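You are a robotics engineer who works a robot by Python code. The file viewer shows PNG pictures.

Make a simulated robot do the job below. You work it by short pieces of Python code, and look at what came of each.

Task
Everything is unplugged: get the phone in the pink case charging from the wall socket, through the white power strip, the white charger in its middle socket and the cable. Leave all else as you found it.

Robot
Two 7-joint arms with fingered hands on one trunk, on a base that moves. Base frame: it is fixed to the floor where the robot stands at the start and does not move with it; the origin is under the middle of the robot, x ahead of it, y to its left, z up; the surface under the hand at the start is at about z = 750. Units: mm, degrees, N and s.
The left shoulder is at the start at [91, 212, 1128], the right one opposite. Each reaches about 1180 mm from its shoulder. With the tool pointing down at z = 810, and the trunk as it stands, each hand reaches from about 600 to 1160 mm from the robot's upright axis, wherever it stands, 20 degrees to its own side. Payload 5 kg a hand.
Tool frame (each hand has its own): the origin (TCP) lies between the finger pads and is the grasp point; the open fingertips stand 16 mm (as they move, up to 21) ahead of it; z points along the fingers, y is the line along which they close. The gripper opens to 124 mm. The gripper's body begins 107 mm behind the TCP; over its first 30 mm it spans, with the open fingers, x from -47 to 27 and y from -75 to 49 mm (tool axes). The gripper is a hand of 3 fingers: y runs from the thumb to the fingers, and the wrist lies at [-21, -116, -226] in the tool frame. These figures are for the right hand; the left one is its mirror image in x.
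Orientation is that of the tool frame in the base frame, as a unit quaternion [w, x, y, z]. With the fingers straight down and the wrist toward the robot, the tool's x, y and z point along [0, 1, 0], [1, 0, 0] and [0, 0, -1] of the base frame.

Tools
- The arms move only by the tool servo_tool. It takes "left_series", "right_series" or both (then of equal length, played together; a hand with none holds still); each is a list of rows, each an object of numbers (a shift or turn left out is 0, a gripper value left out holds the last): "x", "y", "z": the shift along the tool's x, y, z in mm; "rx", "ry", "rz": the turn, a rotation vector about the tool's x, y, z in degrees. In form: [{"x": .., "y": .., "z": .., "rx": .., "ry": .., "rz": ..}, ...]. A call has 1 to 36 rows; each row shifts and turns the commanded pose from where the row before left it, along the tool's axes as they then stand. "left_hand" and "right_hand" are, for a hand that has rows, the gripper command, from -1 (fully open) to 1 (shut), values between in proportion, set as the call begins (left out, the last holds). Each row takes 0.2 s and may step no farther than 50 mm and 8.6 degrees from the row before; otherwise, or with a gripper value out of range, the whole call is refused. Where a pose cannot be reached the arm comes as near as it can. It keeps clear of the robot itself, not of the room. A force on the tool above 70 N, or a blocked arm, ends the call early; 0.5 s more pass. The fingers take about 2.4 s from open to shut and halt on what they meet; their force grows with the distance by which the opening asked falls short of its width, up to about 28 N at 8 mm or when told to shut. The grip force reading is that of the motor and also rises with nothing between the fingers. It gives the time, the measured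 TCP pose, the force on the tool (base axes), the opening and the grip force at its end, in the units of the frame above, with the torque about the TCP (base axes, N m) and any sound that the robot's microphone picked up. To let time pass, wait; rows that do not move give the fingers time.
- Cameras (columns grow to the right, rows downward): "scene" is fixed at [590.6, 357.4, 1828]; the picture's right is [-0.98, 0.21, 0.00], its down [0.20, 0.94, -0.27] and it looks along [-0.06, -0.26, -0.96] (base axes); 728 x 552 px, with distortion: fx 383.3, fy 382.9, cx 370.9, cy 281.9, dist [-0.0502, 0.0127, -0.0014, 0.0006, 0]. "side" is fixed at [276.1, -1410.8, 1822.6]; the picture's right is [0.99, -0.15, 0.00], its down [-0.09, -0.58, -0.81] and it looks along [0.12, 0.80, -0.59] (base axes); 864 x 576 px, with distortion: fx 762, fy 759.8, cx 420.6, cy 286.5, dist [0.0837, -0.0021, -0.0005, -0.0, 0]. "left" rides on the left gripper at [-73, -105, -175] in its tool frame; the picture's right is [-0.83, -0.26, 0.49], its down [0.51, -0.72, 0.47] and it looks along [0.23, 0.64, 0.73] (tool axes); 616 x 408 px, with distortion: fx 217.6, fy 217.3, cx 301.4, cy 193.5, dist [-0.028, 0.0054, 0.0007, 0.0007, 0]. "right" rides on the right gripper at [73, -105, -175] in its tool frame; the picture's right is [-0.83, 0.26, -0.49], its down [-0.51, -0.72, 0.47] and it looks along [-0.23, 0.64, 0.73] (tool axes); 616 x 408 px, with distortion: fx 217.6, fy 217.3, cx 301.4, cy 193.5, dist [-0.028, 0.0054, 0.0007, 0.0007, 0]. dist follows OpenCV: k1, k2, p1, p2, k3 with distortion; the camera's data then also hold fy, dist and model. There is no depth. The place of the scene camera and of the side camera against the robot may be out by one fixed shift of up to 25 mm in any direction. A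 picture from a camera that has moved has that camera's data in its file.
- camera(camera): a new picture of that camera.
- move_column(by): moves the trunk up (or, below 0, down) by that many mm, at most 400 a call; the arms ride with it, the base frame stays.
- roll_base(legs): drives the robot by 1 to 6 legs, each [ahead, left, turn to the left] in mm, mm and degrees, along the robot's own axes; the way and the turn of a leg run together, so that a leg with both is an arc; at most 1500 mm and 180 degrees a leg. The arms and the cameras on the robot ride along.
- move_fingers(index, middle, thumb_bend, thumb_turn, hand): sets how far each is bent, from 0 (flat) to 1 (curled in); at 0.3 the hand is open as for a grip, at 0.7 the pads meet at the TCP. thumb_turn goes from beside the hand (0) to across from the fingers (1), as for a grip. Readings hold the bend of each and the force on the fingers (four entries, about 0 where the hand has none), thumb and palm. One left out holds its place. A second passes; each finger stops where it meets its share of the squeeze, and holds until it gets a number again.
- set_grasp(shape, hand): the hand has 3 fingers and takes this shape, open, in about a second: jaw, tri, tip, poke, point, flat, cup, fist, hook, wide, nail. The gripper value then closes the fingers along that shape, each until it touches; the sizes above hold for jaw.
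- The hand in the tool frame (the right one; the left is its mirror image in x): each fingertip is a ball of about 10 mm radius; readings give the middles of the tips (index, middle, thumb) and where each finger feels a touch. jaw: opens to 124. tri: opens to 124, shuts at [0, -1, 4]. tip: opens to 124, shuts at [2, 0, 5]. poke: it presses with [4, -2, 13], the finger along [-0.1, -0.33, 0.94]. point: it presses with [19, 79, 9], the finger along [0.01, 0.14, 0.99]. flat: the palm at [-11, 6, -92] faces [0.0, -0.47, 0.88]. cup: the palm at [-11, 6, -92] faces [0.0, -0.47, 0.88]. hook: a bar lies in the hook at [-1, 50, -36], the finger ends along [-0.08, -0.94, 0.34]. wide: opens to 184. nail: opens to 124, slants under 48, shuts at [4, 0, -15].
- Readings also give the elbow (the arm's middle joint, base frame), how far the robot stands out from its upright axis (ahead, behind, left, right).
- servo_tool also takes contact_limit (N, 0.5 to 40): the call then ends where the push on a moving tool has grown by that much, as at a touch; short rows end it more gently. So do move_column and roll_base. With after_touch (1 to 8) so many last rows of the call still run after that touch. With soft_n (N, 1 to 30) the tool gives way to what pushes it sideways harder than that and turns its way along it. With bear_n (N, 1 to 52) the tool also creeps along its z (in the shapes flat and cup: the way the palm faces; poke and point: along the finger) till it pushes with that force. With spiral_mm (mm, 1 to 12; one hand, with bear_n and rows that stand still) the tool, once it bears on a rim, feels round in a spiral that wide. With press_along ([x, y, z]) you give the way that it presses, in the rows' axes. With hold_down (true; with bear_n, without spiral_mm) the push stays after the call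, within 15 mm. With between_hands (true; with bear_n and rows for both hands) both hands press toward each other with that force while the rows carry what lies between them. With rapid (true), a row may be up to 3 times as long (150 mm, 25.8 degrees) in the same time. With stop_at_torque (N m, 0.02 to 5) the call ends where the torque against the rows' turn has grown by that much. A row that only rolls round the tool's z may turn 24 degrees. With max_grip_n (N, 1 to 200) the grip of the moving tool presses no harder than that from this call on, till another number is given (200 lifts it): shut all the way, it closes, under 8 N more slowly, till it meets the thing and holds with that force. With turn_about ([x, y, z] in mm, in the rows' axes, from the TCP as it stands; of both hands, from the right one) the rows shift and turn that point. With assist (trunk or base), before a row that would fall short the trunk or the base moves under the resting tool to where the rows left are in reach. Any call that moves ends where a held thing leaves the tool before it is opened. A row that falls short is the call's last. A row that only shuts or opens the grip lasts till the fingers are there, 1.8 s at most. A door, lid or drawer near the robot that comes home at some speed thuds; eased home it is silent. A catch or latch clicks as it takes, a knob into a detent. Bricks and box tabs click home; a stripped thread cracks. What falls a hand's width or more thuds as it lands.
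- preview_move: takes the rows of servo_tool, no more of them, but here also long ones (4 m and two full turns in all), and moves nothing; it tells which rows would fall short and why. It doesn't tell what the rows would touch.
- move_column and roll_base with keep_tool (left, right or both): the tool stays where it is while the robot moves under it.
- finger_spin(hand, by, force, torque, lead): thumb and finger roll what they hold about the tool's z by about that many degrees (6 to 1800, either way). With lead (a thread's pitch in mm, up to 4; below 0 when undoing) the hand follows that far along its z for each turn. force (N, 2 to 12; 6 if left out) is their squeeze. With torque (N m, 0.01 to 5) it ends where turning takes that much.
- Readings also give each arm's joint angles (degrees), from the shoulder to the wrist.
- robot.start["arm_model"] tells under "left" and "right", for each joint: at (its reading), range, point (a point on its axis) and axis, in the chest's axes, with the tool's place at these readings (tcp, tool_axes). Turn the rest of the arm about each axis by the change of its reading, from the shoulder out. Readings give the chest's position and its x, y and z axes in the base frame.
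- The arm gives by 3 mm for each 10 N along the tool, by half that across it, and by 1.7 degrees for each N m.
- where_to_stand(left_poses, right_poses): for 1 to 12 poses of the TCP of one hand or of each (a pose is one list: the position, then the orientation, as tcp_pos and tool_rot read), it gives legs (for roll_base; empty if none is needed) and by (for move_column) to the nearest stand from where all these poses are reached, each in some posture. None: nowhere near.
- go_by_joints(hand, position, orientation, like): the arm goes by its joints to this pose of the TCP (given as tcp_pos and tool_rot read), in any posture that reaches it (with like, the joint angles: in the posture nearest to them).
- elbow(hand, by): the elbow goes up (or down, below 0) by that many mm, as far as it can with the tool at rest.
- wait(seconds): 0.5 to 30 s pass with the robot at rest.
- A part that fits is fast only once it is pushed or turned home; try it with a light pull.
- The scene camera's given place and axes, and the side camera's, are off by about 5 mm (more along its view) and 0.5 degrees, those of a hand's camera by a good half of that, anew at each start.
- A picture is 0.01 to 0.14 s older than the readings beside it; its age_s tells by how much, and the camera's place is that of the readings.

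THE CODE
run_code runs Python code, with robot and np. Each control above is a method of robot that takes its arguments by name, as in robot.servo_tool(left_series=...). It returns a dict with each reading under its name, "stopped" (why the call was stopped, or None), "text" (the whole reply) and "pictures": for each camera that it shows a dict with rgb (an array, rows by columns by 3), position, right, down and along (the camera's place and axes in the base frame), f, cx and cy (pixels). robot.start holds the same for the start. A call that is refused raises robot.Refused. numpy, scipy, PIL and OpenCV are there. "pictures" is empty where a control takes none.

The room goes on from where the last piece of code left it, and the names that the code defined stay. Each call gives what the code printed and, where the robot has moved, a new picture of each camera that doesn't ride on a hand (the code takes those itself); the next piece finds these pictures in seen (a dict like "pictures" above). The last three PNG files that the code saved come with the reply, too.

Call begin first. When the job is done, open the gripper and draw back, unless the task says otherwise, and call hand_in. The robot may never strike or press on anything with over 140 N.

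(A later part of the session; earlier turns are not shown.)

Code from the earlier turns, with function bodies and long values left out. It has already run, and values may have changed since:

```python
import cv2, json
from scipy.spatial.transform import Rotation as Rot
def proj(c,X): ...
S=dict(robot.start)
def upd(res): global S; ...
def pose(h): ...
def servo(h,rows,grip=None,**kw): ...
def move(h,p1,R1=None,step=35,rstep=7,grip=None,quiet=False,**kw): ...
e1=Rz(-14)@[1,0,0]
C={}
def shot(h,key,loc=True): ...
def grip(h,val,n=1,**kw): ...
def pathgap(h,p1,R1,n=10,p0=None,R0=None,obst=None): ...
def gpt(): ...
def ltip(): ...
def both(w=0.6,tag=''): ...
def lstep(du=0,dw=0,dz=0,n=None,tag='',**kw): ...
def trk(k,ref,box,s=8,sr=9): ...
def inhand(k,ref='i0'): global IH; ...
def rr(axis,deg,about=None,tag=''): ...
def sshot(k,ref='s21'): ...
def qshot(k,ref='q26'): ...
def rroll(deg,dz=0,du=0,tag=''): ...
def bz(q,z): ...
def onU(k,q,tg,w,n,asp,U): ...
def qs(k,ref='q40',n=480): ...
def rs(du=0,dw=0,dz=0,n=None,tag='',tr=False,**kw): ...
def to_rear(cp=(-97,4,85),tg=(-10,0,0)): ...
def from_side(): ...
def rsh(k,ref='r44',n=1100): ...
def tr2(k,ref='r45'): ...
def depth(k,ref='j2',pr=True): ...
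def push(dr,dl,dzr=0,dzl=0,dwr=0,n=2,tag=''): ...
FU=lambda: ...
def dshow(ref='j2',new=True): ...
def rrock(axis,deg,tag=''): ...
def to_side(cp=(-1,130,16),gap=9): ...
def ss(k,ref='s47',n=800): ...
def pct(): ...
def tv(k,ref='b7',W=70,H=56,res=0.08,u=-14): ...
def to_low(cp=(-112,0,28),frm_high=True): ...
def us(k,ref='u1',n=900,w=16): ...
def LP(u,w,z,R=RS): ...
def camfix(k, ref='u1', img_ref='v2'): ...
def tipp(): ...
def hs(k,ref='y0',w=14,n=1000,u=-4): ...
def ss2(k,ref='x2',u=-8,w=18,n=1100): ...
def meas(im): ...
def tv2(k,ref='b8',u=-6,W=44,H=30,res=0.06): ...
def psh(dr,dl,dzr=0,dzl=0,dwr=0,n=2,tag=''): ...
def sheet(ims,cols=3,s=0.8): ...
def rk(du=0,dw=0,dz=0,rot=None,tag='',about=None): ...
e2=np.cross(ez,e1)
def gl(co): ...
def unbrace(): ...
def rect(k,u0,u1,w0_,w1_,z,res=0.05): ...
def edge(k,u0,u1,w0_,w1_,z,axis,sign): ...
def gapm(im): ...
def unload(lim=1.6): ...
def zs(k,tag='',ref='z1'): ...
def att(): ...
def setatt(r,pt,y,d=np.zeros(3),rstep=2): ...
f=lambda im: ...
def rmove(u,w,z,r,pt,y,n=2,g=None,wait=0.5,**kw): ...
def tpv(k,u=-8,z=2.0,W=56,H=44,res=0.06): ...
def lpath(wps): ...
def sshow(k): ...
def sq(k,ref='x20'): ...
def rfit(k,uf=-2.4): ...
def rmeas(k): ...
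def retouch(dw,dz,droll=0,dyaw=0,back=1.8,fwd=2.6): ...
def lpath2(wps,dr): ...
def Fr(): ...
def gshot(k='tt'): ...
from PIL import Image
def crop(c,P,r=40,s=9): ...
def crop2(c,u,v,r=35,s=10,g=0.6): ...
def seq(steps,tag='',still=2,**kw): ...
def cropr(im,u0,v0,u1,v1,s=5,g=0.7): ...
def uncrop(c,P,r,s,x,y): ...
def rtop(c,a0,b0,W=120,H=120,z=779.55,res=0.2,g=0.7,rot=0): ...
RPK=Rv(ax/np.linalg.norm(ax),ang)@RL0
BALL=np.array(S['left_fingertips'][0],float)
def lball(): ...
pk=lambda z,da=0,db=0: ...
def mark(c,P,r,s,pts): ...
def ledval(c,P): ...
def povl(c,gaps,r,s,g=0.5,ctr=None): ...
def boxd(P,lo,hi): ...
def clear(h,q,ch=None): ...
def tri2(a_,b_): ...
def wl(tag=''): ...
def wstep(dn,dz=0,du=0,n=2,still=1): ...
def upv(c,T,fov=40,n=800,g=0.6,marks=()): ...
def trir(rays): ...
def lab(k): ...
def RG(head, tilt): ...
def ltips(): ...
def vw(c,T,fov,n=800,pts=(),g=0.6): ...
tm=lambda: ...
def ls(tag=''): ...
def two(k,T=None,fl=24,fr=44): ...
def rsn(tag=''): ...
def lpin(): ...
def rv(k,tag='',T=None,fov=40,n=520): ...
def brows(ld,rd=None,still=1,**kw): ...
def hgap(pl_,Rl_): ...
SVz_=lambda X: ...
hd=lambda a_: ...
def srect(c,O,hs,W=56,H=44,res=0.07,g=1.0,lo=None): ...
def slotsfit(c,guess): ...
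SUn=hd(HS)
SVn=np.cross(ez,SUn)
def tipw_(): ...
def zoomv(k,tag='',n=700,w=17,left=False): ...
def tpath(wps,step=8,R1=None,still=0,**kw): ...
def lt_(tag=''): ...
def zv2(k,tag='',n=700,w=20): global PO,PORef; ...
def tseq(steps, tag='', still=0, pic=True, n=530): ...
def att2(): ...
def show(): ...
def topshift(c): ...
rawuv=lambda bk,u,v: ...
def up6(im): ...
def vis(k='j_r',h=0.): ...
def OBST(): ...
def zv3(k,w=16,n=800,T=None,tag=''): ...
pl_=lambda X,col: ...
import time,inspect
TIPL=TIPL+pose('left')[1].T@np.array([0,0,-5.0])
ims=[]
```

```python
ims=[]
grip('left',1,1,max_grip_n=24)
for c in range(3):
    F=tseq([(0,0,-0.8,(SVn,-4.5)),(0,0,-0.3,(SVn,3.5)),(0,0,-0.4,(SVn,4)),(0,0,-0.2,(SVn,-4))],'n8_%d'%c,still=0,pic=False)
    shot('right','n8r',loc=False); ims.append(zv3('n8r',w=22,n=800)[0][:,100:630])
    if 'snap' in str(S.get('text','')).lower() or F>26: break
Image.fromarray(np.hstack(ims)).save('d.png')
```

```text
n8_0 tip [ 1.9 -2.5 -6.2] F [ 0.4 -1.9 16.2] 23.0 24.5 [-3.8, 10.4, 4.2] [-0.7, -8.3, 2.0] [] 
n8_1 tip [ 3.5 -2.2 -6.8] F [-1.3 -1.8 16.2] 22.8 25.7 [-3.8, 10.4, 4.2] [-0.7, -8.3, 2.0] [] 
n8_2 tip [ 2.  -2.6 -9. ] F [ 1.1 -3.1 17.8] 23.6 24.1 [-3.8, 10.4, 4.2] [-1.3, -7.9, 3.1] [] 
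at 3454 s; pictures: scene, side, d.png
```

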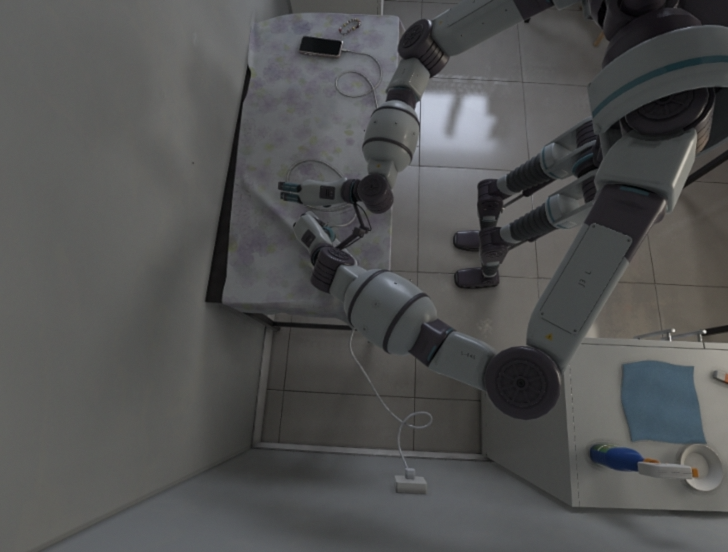

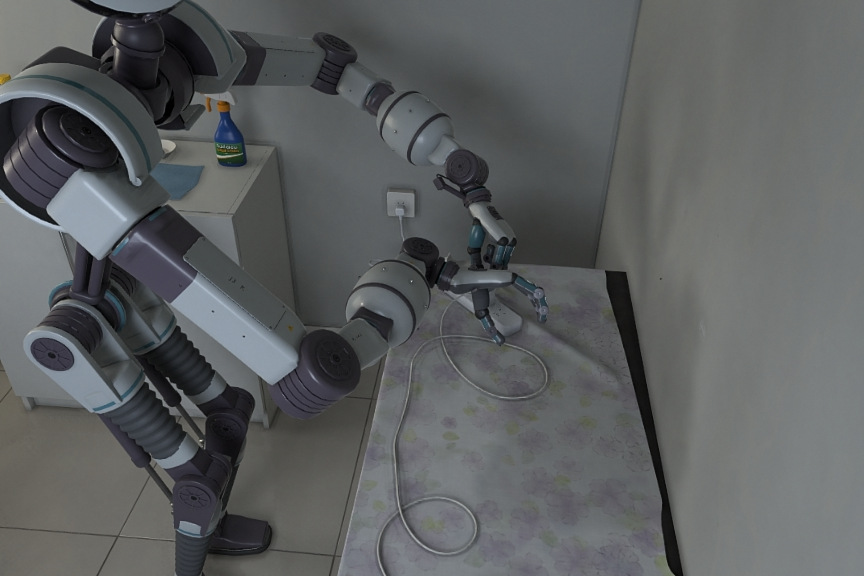

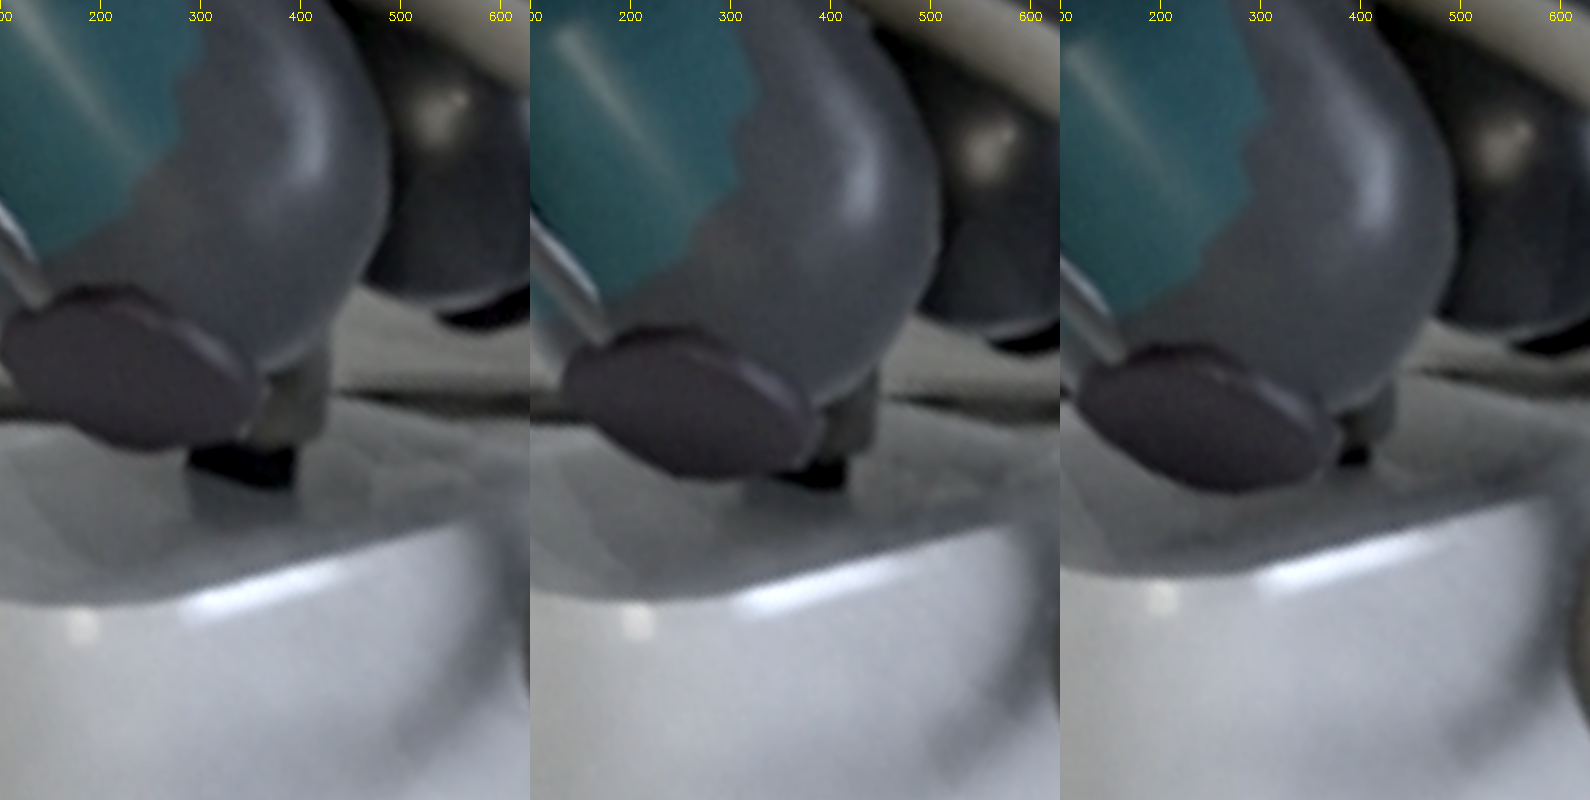

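```python
ims=[]
for c in range(2):
    F=tseq([(0,0,-0.7,(SVn,4.5)),(0,0,-0.3,(SVn,-4)),(0,0,-0.4,(SUn,-3)),(0,0,-0.2,(SUn,3))],'n9_%d'%c,still=0,pic=False)
    shot('right','n9r',loc=False); ims.append(zv3('n9r',w=22,n=800)[0])
    if 'snap' in str(S.get('text','')).lower() or F>26: break
Image.fromarray(np.hstack(ims)).save('d.png')
```

```text
n9_0 tip [  1.1  -1.7 -13.7] F [-0.5 -2.  14.5] 0.0 0.1 [-6.2, 7.9, 3.4] [-3.3, -1.9, 0.4] ['heard: snap'] 
at 3455 s; pictures: scene, side, d.png
```

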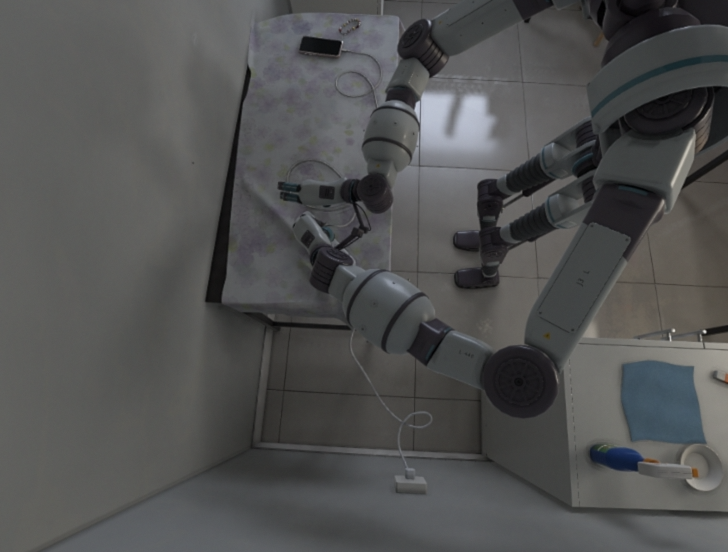

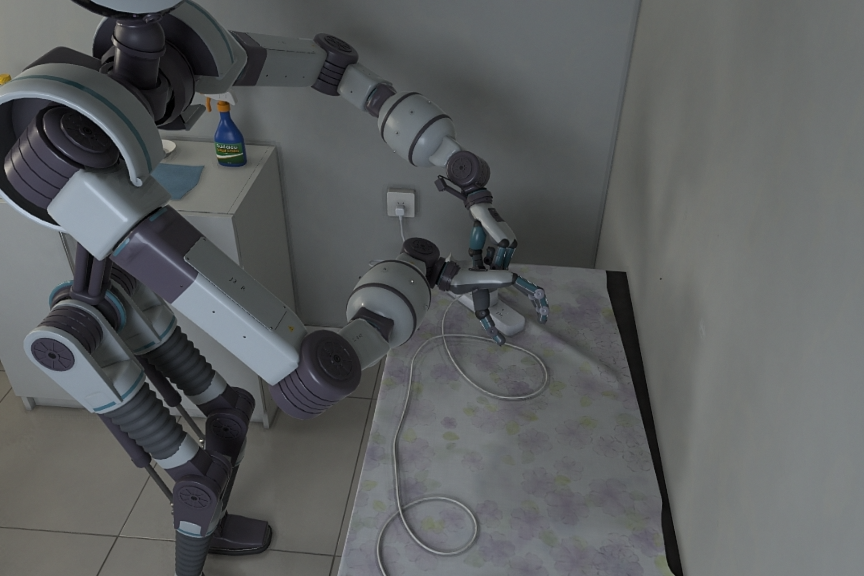

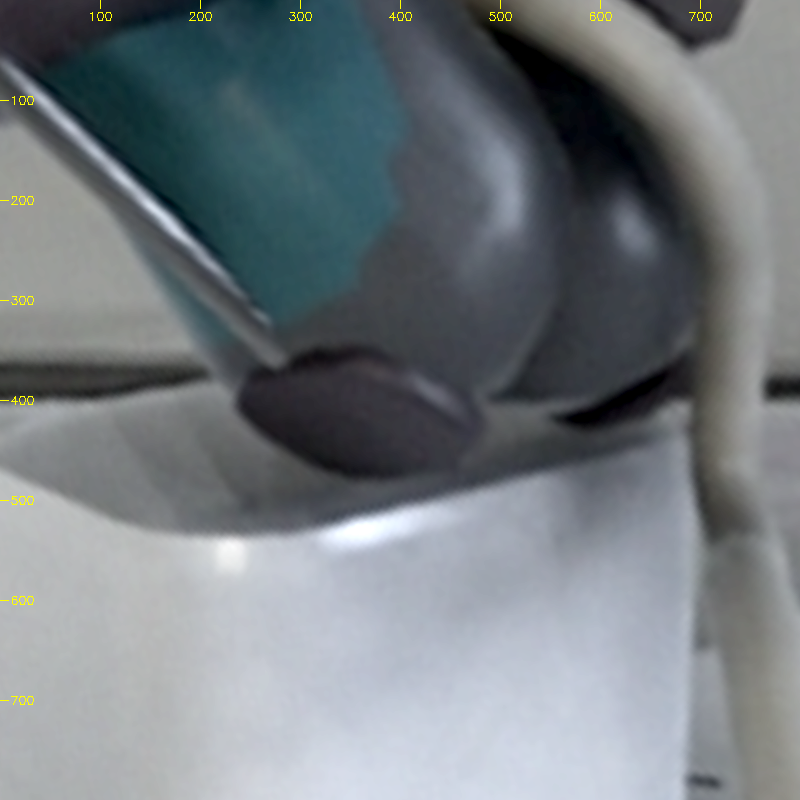

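```python
ims=[]
tseq([(0,0,3,None),(0,0,3,None)],'o1',pic=False)
shot('right','o1r',loc=False); ims.append(zv3('o1r',w=40,n=800)[0])
grip('left',0.6,1,max_grip_n=14); lt_('open')
tseq([(0,0,6,None),(0,0,6,None)],'o2',pic=False)
shot('right','o2r',loc=False); ims.append(zv3('o2r',w=40,n=800)[0])
Image.fromarray(np.hstack(ims)).save('d.png')
```

```text
o1 tip [  0.8  -1.8 -12.5] F [ 1.  -0.9  2.2] 0.0 0.1 [-5.0, 7.9, 4.6] [-1.9, -2.3, 0.3] [] 
open tip [ -0.   -1.9 -12.8] F [-0.6  0.4  3.5] 4.2 0.0 [-2.8, 22.7, 5.1] [0.8, -24.2, 5.0] [] 
o2 tip [-0.3 -1.5 -0.1] F [-0.3 -0.3 -0.2] 0.1 0.1 [-1.4, 22.6, 5.7] [-0.2, -22.8, 4.0] [] 
at 3459 s; pictures: scene, side, d.png
```

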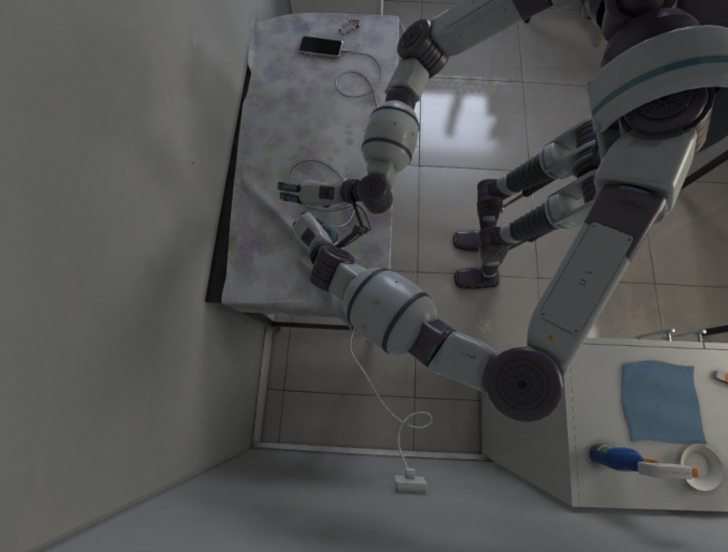

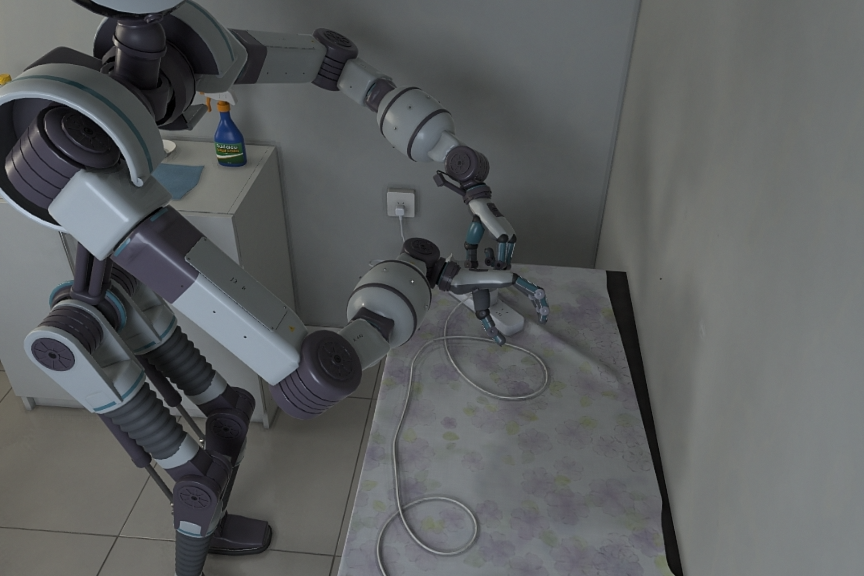

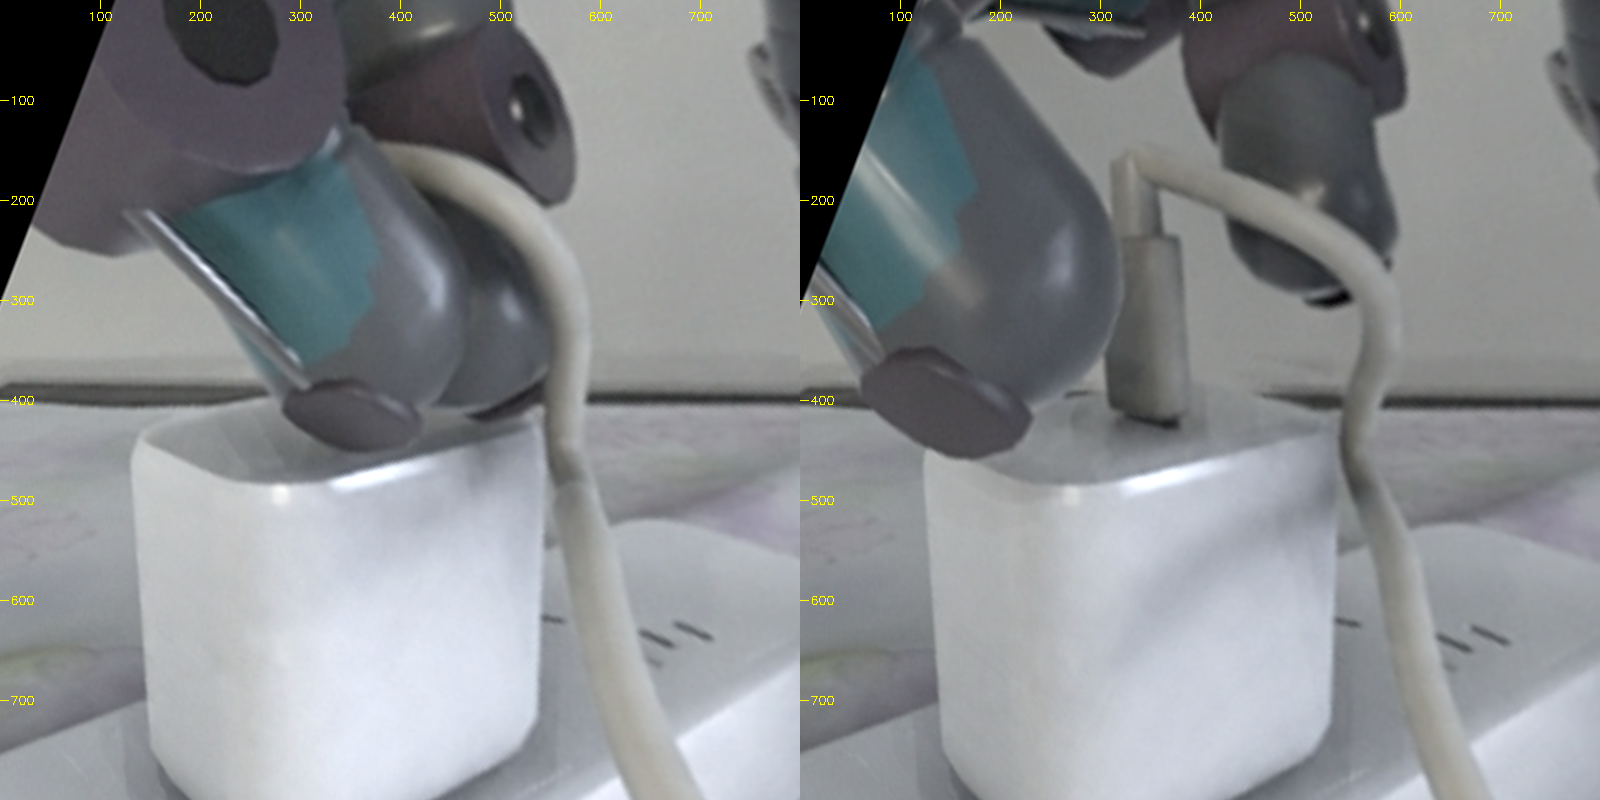

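```python
ims=[]
tseq([(0,3,-1.5,None),(0,3,-2.0,None)],'p1',pic=False)
grip('left',1,1,max_grip_n=18); lt_('shut')
shot('right','p1r',loc=False); ims.append(zv3('p1r',w=22,n=800)[0])
F=tseq([(0,0,-2.5,None),(0,0,-2.5,None),(0,0,-2.0,(SVn,2.5)),(0,0,-1.0,(SVn,-2.5))],'p2',pic=False)
shot('right','p2r',loc=False); ims.append(zv3('p2r',w=22,n=800)[0])
Image.fromarray(np.hstack(ims)).save('d.png')
```

```text
p1 tip [ 1.   3.8 -3.8] F [ 0.3 -0.3  0. ] 0.0 0.1 [-1.4, 22.6, 5.7] [-0.2, -22.8, 4.0] [] 
shut tip [ 0.5  3.9 -3.5] F [-1.  -0.4  0.1] 1.5 1.8 [-3.1, 13.7, 5.7] [0.3, -8.4, 3.6] [] 
p2 tip [  2.4   2.9 -10.6] F [-0.5 -2.6  6.9] 8.4 13.9 [-4.9, 4.9, 4.4] [-0.6, -4.1, 2.0] [] 
at 3464 s; pictures: scene, side, d.png
```

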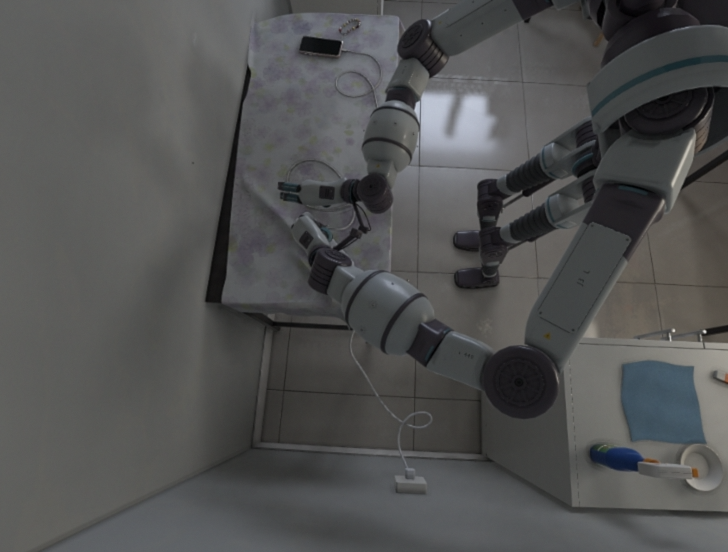

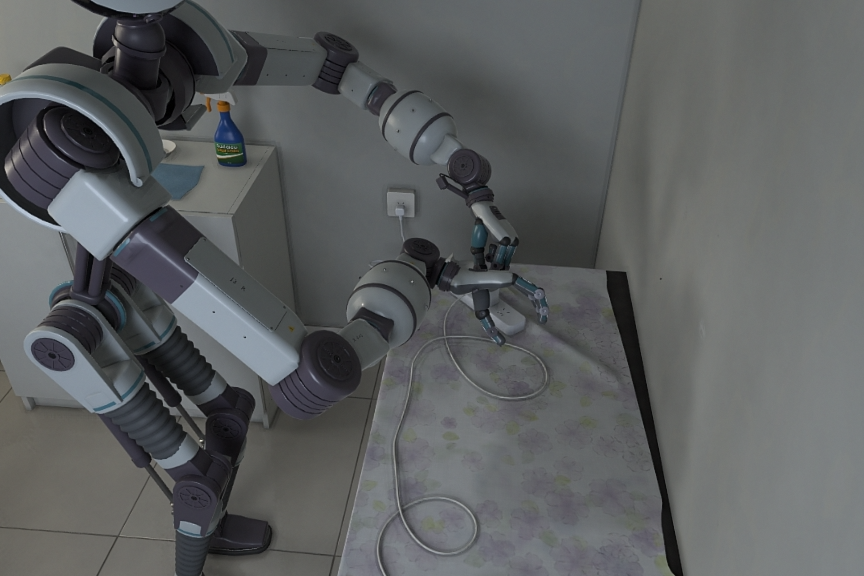

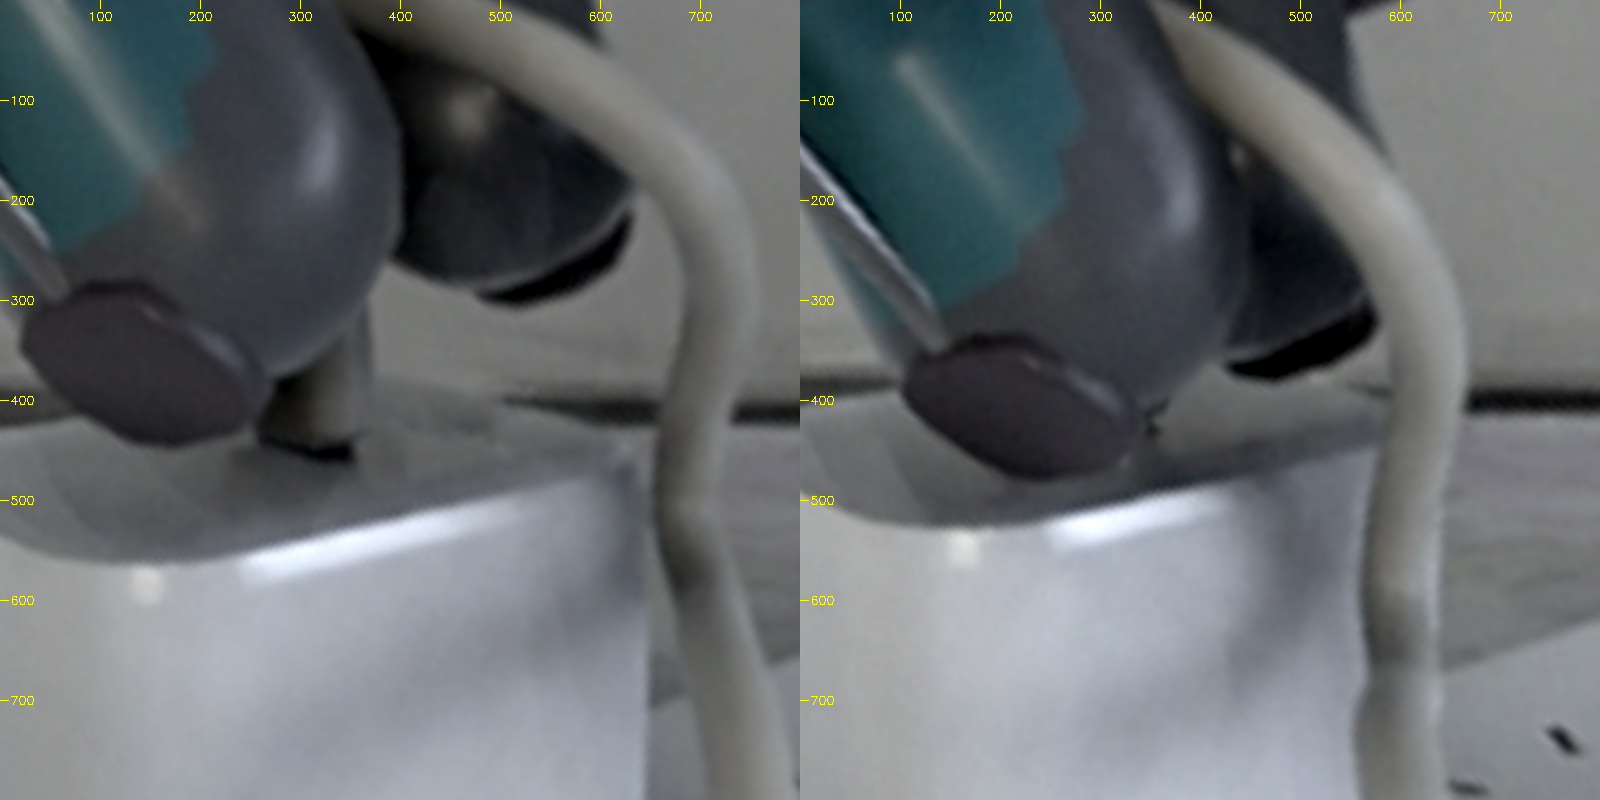

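```python
grip('left',0.55,1,max_grip_n=14); lt_('open')
tseq([(0,0,12,None),(0,0,20,None),(0,0,25,None)],'q1',pic=False)
shot('right','q1r',loc=False); a=zv3('q1r',w=22,n=800)[0]
pl=shot('left','q1l',loc=False)
print(BALL, np.round(RPK,2), np.round(pose('left')[0]), np.round(pose('left')[1],2))
b=rtop(pl,540,60,160,160) if False else None
Image.fromarray(a).save('d.png')
Image.fromarray(cv2.resize(C['q1l']['rgb'],None,fx=2.4,fy=2.4,interpolation=cv2.INTER_CUBIC)).save('e.png')
pr_=np.array([559,140,792.])-RPK@BALL
print('hgap',hgap(pr_,RPK),hgap(pr_+[0,0,60],RPK))
```

```text
open tip [ 1.2  3.4 -9.6] F [ 0.8 -0.5  0.9] 0.0 0.1 [-0.7, 24.0, 5.0] [-0.2, -25.7, 3.4] [] 
q1 tip [-0.4  4.3 43.7] F [0.1 0.1 0.5] 0.0 0.0 [-0.7, 24.0, 5.0] [-0.2, -25.7, 3.4] [] 
[-3.4  1.8  3.7] [[ 0.96 -0.21 -0.18]
 [-0.26 -0.92 -0.3 ]
 [-0.1   0.33 -0.94]] [614. -85. 892.] [[ 0.68  0.68 -0.27]
 [ 0.58 -0.72 -0.37]
 [-0.45  0.09 -0.89]]
hgap 157 161
at 3467 s; pictures: scene, side, d.png, e.png
```

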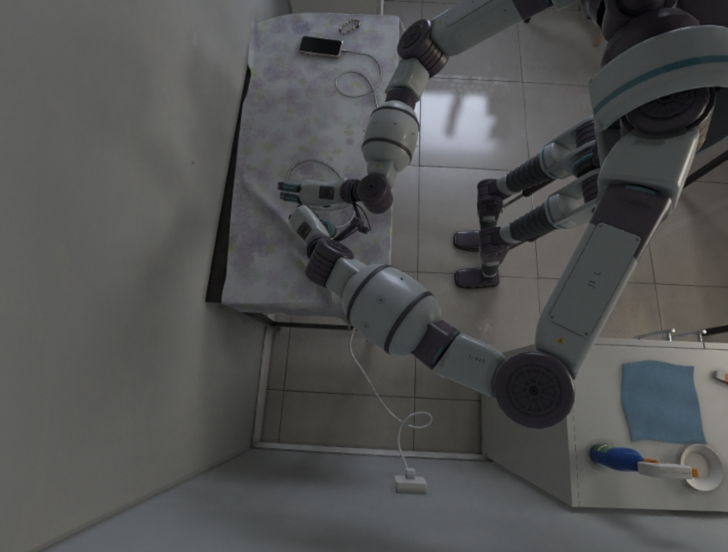

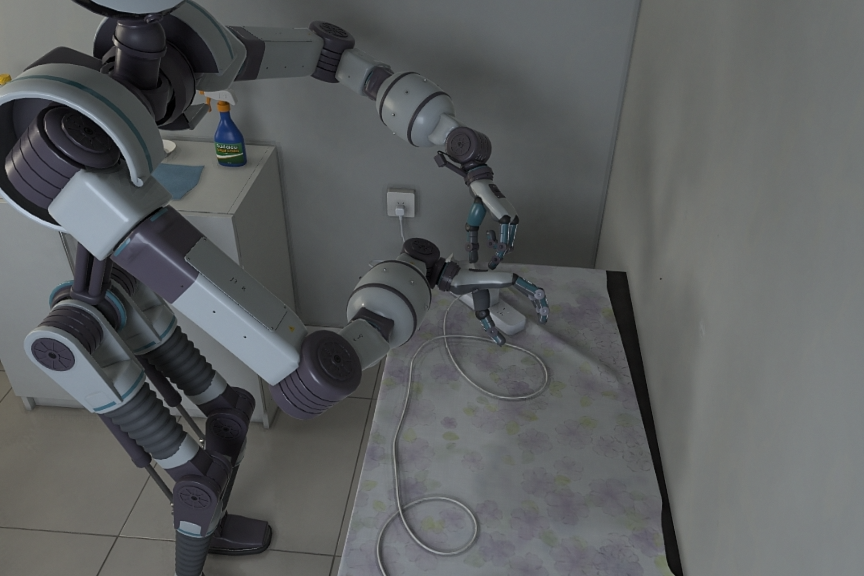

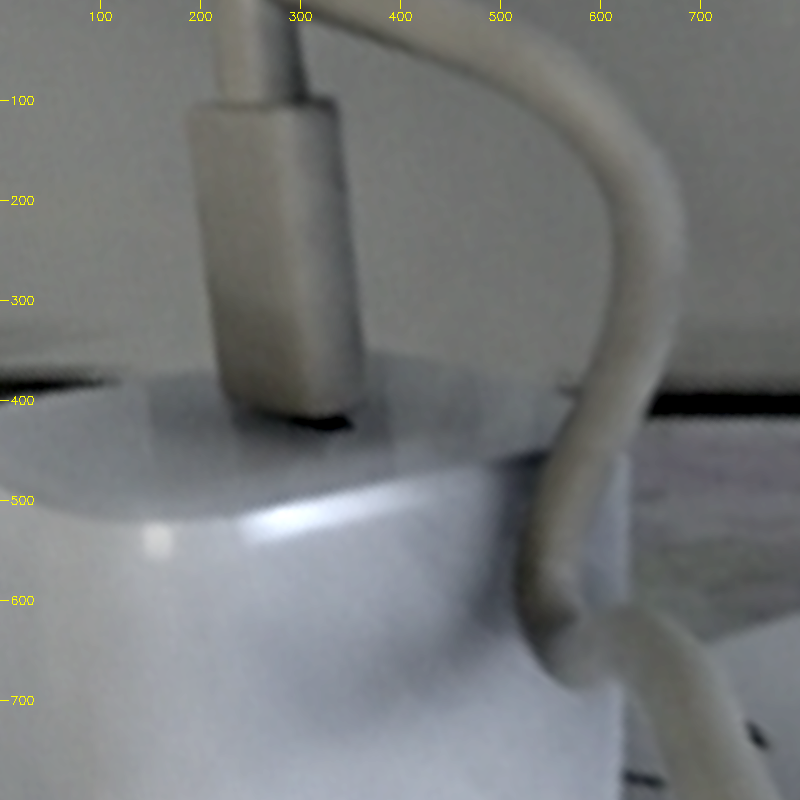

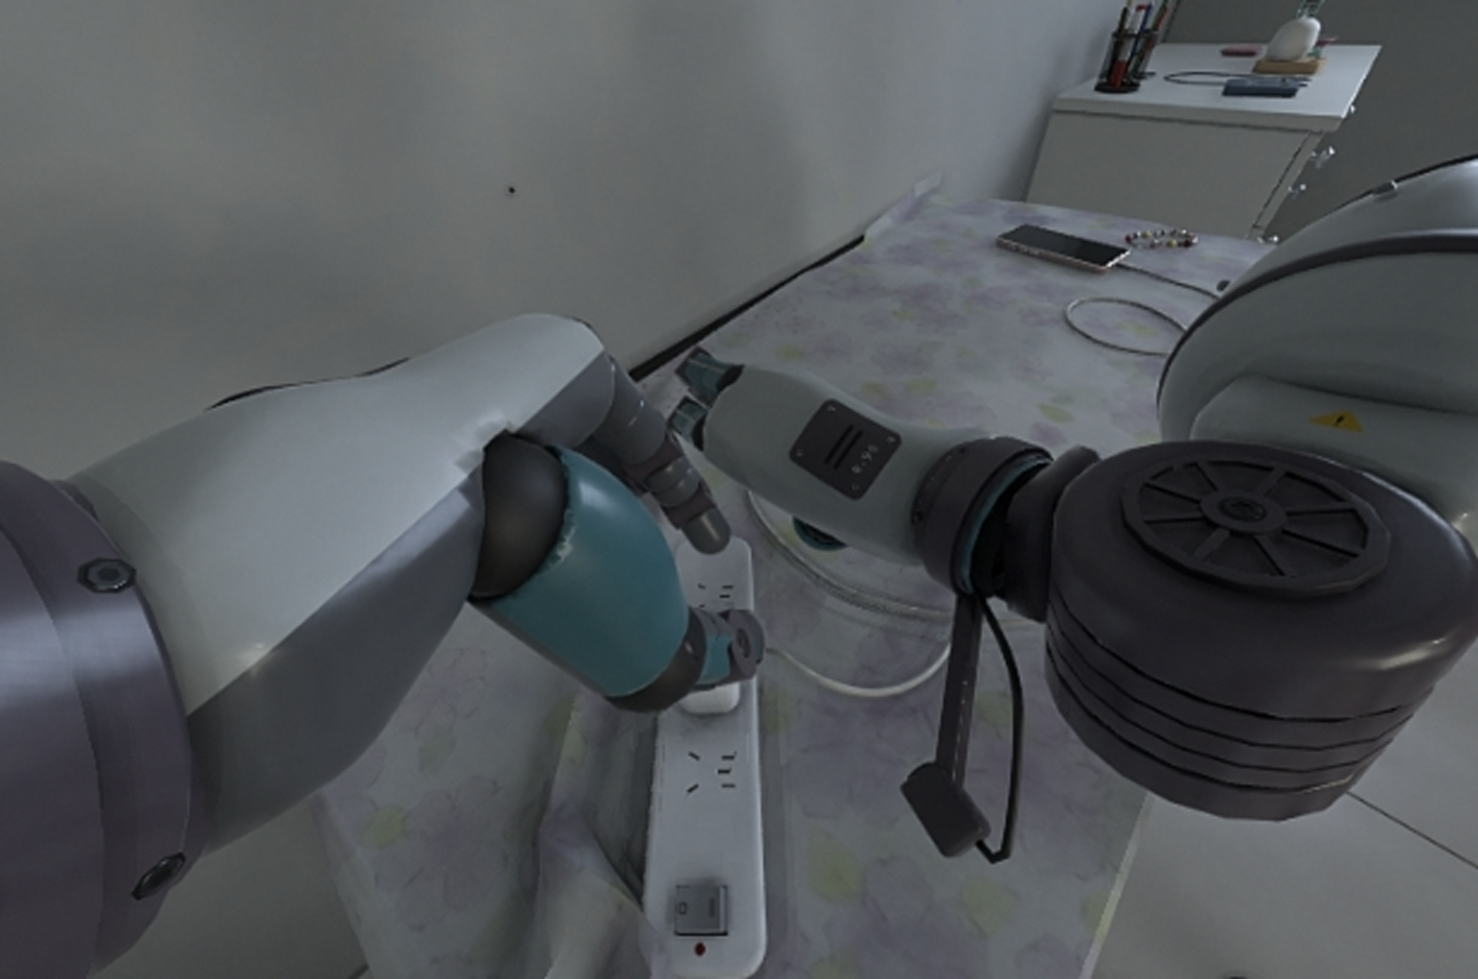

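```python
from scipy.optimize import least_squares as _lsq
def unp_(c,uv,z):
    x0=560*e1+140*e2
    r=_lsq(lambda q: proj(c,np.array([[q[0],q[1],z]]))[0]-np.array(uv),x0[:2]); return np.array([r.x[0],r.x[1],z])
c=C['q1l']
PI_=unp_(c,(713/2.4-0.3,908/2.4-0.3),785.); PC_=unp_(c,(699/2.4-0.3,908/2.4-0.3),785.)
print('I',np.round(PI_,1),np.round([PI_@e1,PI_@e2],1),'C',np.round([PC_@e1,PC_@e2],1))
pr_=PI_+[0,0,7]-RPK@BALL
print('hgap',hgap(pr_,RPK),hgap(pr_+[0,0,40],RPK),hgap(pr_+[0,0,100],RPK), 'now',hgap(*pose('left')))
print('angle',np.degrees(Rot.from_matrix(pose('left')[1].T@RPK).magnitude()))
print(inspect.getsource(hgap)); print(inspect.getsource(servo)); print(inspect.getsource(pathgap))
Image.fromarray(rtop(c,PC_@e1,PC_@e2,100,100,z=785,res=0.14)).save('d.png')
```

```text
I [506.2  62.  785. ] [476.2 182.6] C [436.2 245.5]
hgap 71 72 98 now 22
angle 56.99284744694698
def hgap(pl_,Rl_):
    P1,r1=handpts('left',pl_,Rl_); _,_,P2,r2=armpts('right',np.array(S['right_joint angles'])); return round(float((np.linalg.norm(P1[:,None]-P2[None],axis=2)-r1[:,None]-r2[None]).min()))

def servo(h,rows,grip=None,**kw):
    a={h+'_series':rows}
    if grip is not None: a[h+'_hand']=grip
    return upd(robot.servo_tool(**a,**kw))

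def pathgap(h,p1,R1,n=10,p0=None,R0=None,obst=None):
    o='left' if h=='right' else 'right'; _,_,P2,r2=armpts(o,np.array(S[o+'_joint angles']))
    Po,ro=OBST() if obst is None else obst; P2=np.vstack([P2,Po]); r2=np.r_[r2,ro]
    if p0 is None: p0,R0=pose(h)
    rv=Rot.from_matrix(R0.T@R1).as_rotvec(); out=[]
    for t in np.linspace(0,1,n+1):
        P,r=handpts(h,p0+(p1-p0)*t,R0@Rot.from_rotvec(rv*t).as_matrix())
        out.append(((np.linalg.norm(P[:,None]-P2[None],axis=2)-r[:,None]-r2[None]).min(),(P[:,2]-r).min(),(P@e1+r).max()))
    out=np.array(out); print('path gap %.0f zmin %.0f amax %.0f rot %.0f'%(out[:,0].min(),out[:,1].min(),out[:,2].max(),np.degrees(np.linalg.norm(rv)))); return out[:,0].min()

at 3467 s; pictures: d.png
```

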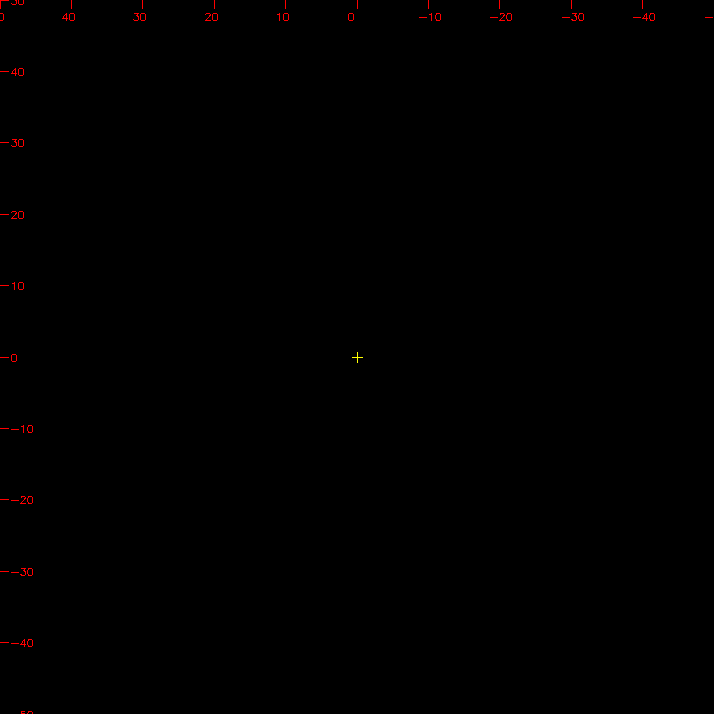

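```python
def unp_(c,uv,z):
    K=np.array([[217.6,0,301.4],[0,217.3,193.5],[0,0,1.]]); x,y=cv2.undistortPoints(np.array([[uv]],float),K,np.array([-0.028,0.0054,0.0007,0.0007,0]))[0,0]
    d=np.array(c['along'])+x*np.array(c['right'])+y*np.array(c['down']); o=np.array(c['position']); return o+d*(z-o[2])/d[2]
PI_=unp_(c,(713/2.4-0.3,908/2.4-0.3),785.); PC_=unp_(c,(699/2.4-0.3,908/2.4-0.3),785.)
print('I',np.round(PI_,1),np.round([PI_@e1,PI_@e2],1),'C',np.round([PC_@e1,PC_@e2],1))
pr_=PI_+[0,0,7]-RPK@BALL
print('hgap',hgap(pr_,RPK),hgap(pr_+[0,0,40],RPK),hgap(pr_+[0,0,100],RPK), 'now',hgap(*pose('left')))
pathgap('left',pr_+[0,0,90],RPK)
print('ax',np.round(np.degrees(Rot.from_matrix(RPK@pose('left')[1].T).as_rotvec())))
Image.fromarray(rtop(c,PC_@e1,PC_@e2,100,100,z=785,res=0.14)).save('d.png')
```

```text
I [575.4   0.4 785. ] [558.2 139.6] C [562.7 143.7]
hgap 34 37 60 now 22
path gap 22 zmin 863 amax 686 rot 57
ax [ -8. -24. -51.]
at 3467 s; pictures: d.png
```

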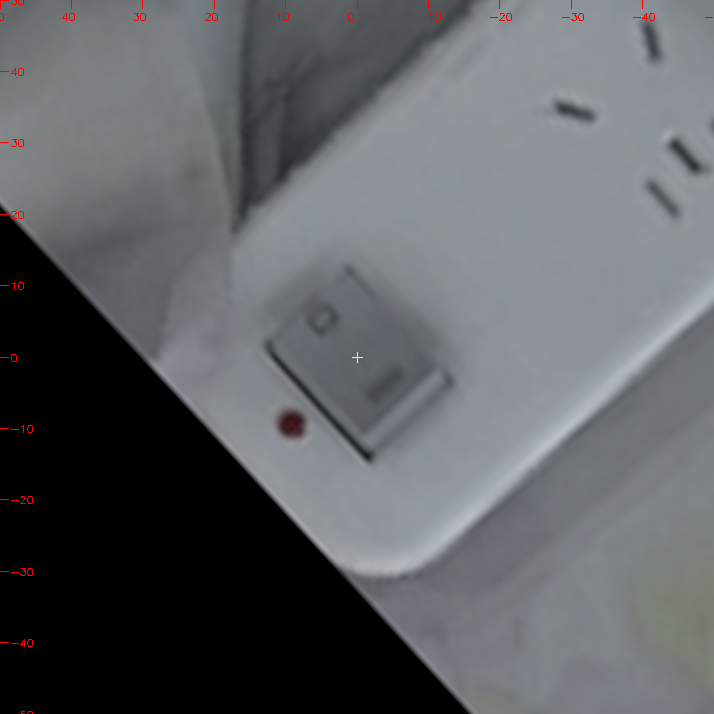

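```python
move('left',pr_+[0,0,90],RPK,step=45,rstep=8.4,quiet=True)
upd(robot.set_grasp(shape='poke',hand='left'))
move('left',pr_+[0,0,9],RPK,step=28,quiet=True)
print('ball',np.round(lball()-PI_,1),np.round(S['left_ft_force'],1))
shot('left','r1l',loc=False)
a=rtop(C['r1l'],PC_@e1,PC_@e2,100,100,z=785,res=0.14)
d_=PI_-lball(); d_[2]=0
r=move('left',pose('left')[0]+d_+[0,0,-14],RPK,step=1.8,quiet=True,contact_limit=6)
print(r['stopped'],[l for l in r['text'].split('\n') if 'heard' in l],'ball',np.round(lball()-PI_,1),np.round(S['left_ft_force'],1))
move('left',pose('left')[0]+[0,0,30],RPK,step=15,quiet=True)
print([l for l in S['text'].split('\n') if 'heard' in l])
shot('left','r2l',loc=False)
b=rtop(C['r2l'],PC_@e1,PC_@e2,100,100,z=785,res=0.14)
Image.fromarray(np.hstack([a,b])).save('d.png')
```

```text
ball [-0.6  2.5 16.1] [-0.1 -1.1 -0.5]
stopped in row 8 (left hand): the force on the tool changed by as much as was asked; the commanded pose now lies on the row's line, as far along as the tool got ['heard: click'] ball [-1.3  1.4  6.4] [ 0.  -0.2  2.4]
[]
at 3475 s; pictures: scene, side, d.png
```

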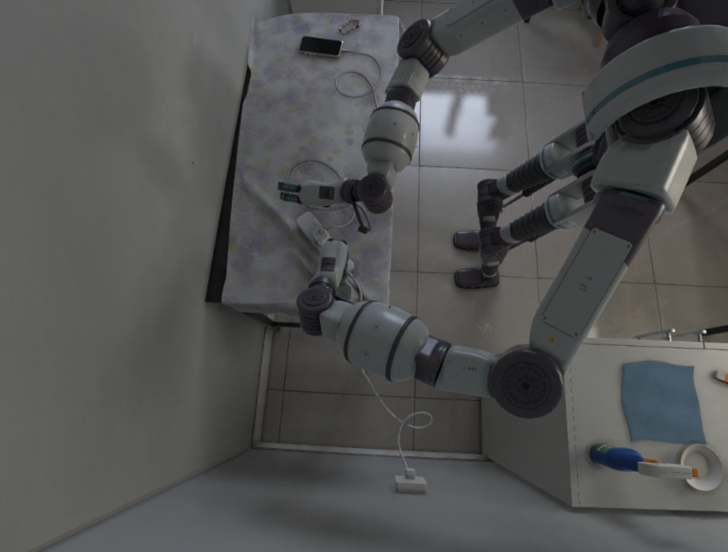

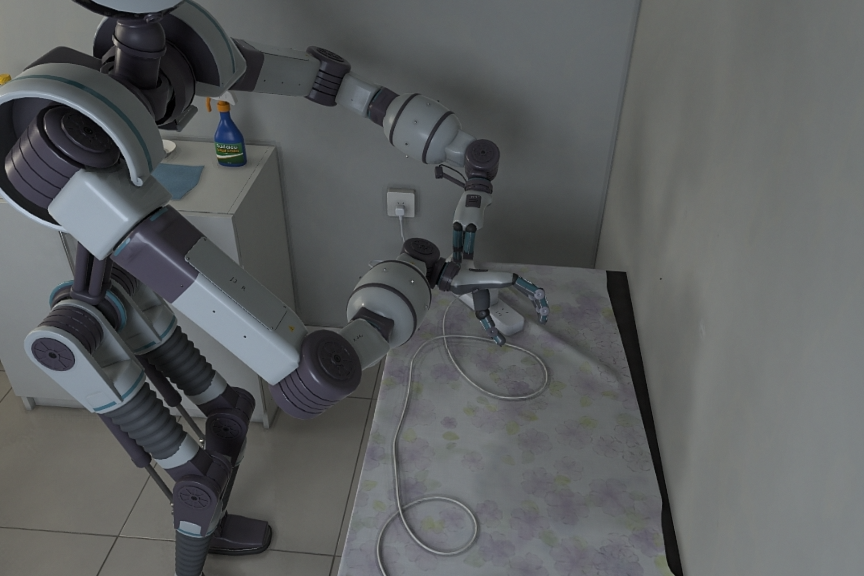

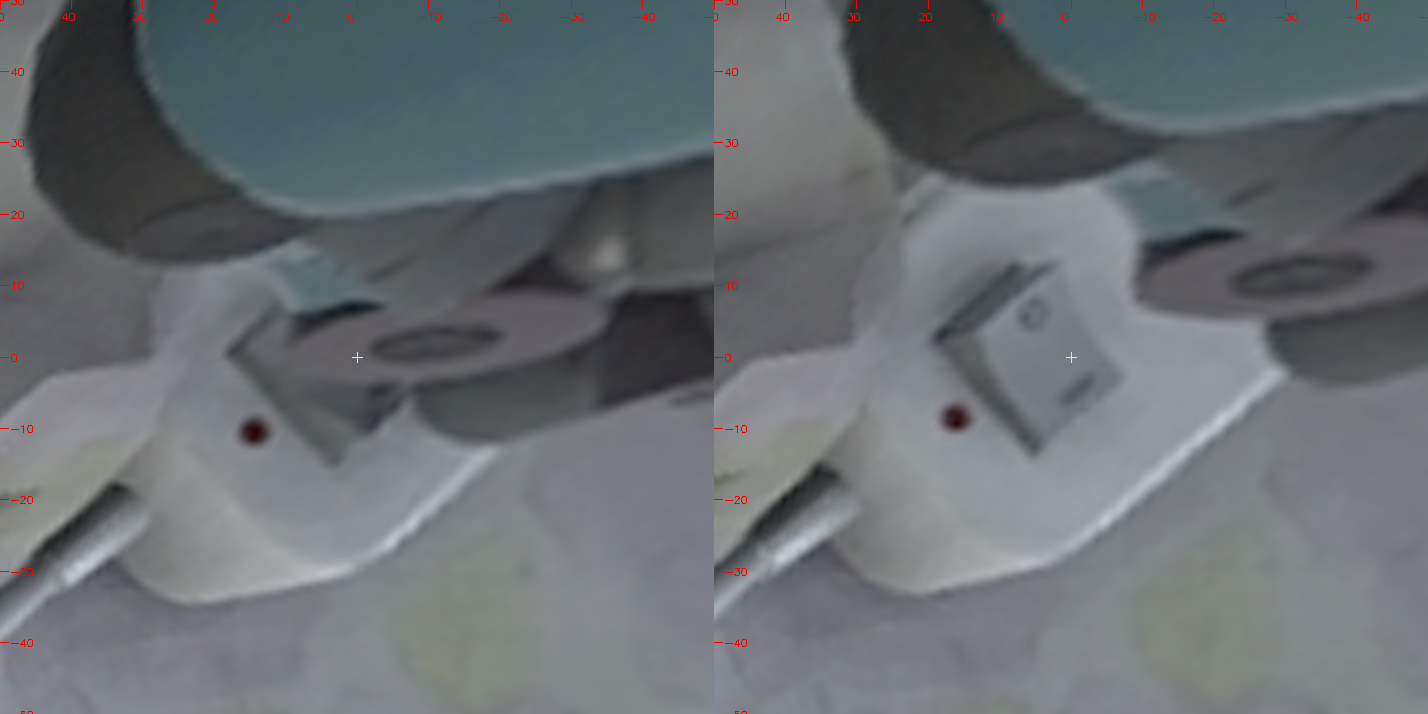

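```python
def cz(im,x,y,w,h,n=520):
    return cv2.resize(np.ascontiguousarray(im[y-h:y+h,x-w:x+w]),(n,n),interpolation=cv2.INTER_CUBIC)
sc=seen['scene']['rgb']; sd_=seen['side']['rgb']
g_=lambda im:(255*(im/255.)**0.7).astype(np.uint8)
shot('right','r3r',loc=False)
top=np.hstack([g_(cz(sc,330,46,40,40)),g_(cz(sd_,401,208,26,26)),g_(cz(sc,410,478,26,26))])
L=cv2.resize(C['r2l']['rgb'],(780,517),interpolation=cv2.INTER_CUBIC); Rr=cv2.resize(C['r3r']['rgb'],(780,517),interpolation=cv2.INTER_CUBIC)
Image.fromarray(np.vstack([top,g_(np.hstack([L,Rr]))])).save('d.png')
print([k for k in C.keys()][-400:][::8])
```

```text
['w11r', 'w15r', 'x3r', 'z2', 'a0', 'b1', 'c4', 'd5', 'f1', 'g3', 'h4', 'j1', 'k4', 'm2', 'n0', 'o4', 't0_', 'v0_', 'x1_', 'y3_', 'z4_', 'B1', 'C1_', 'D3_', 'F2', 'H0', 'p3l', 's21', 'q29', 'q36', 's42', 's47', 's54', 'b11', 'u13', 'x0', 't11', 'tt', 'x11', 't80', 'y9', 'y17', 'y22', 'g_4', 'g_9r', 'h_4r', 'i_1', 'j_1', 'm12r', 'o1r']
at 3475 s; pictures: d.png
```

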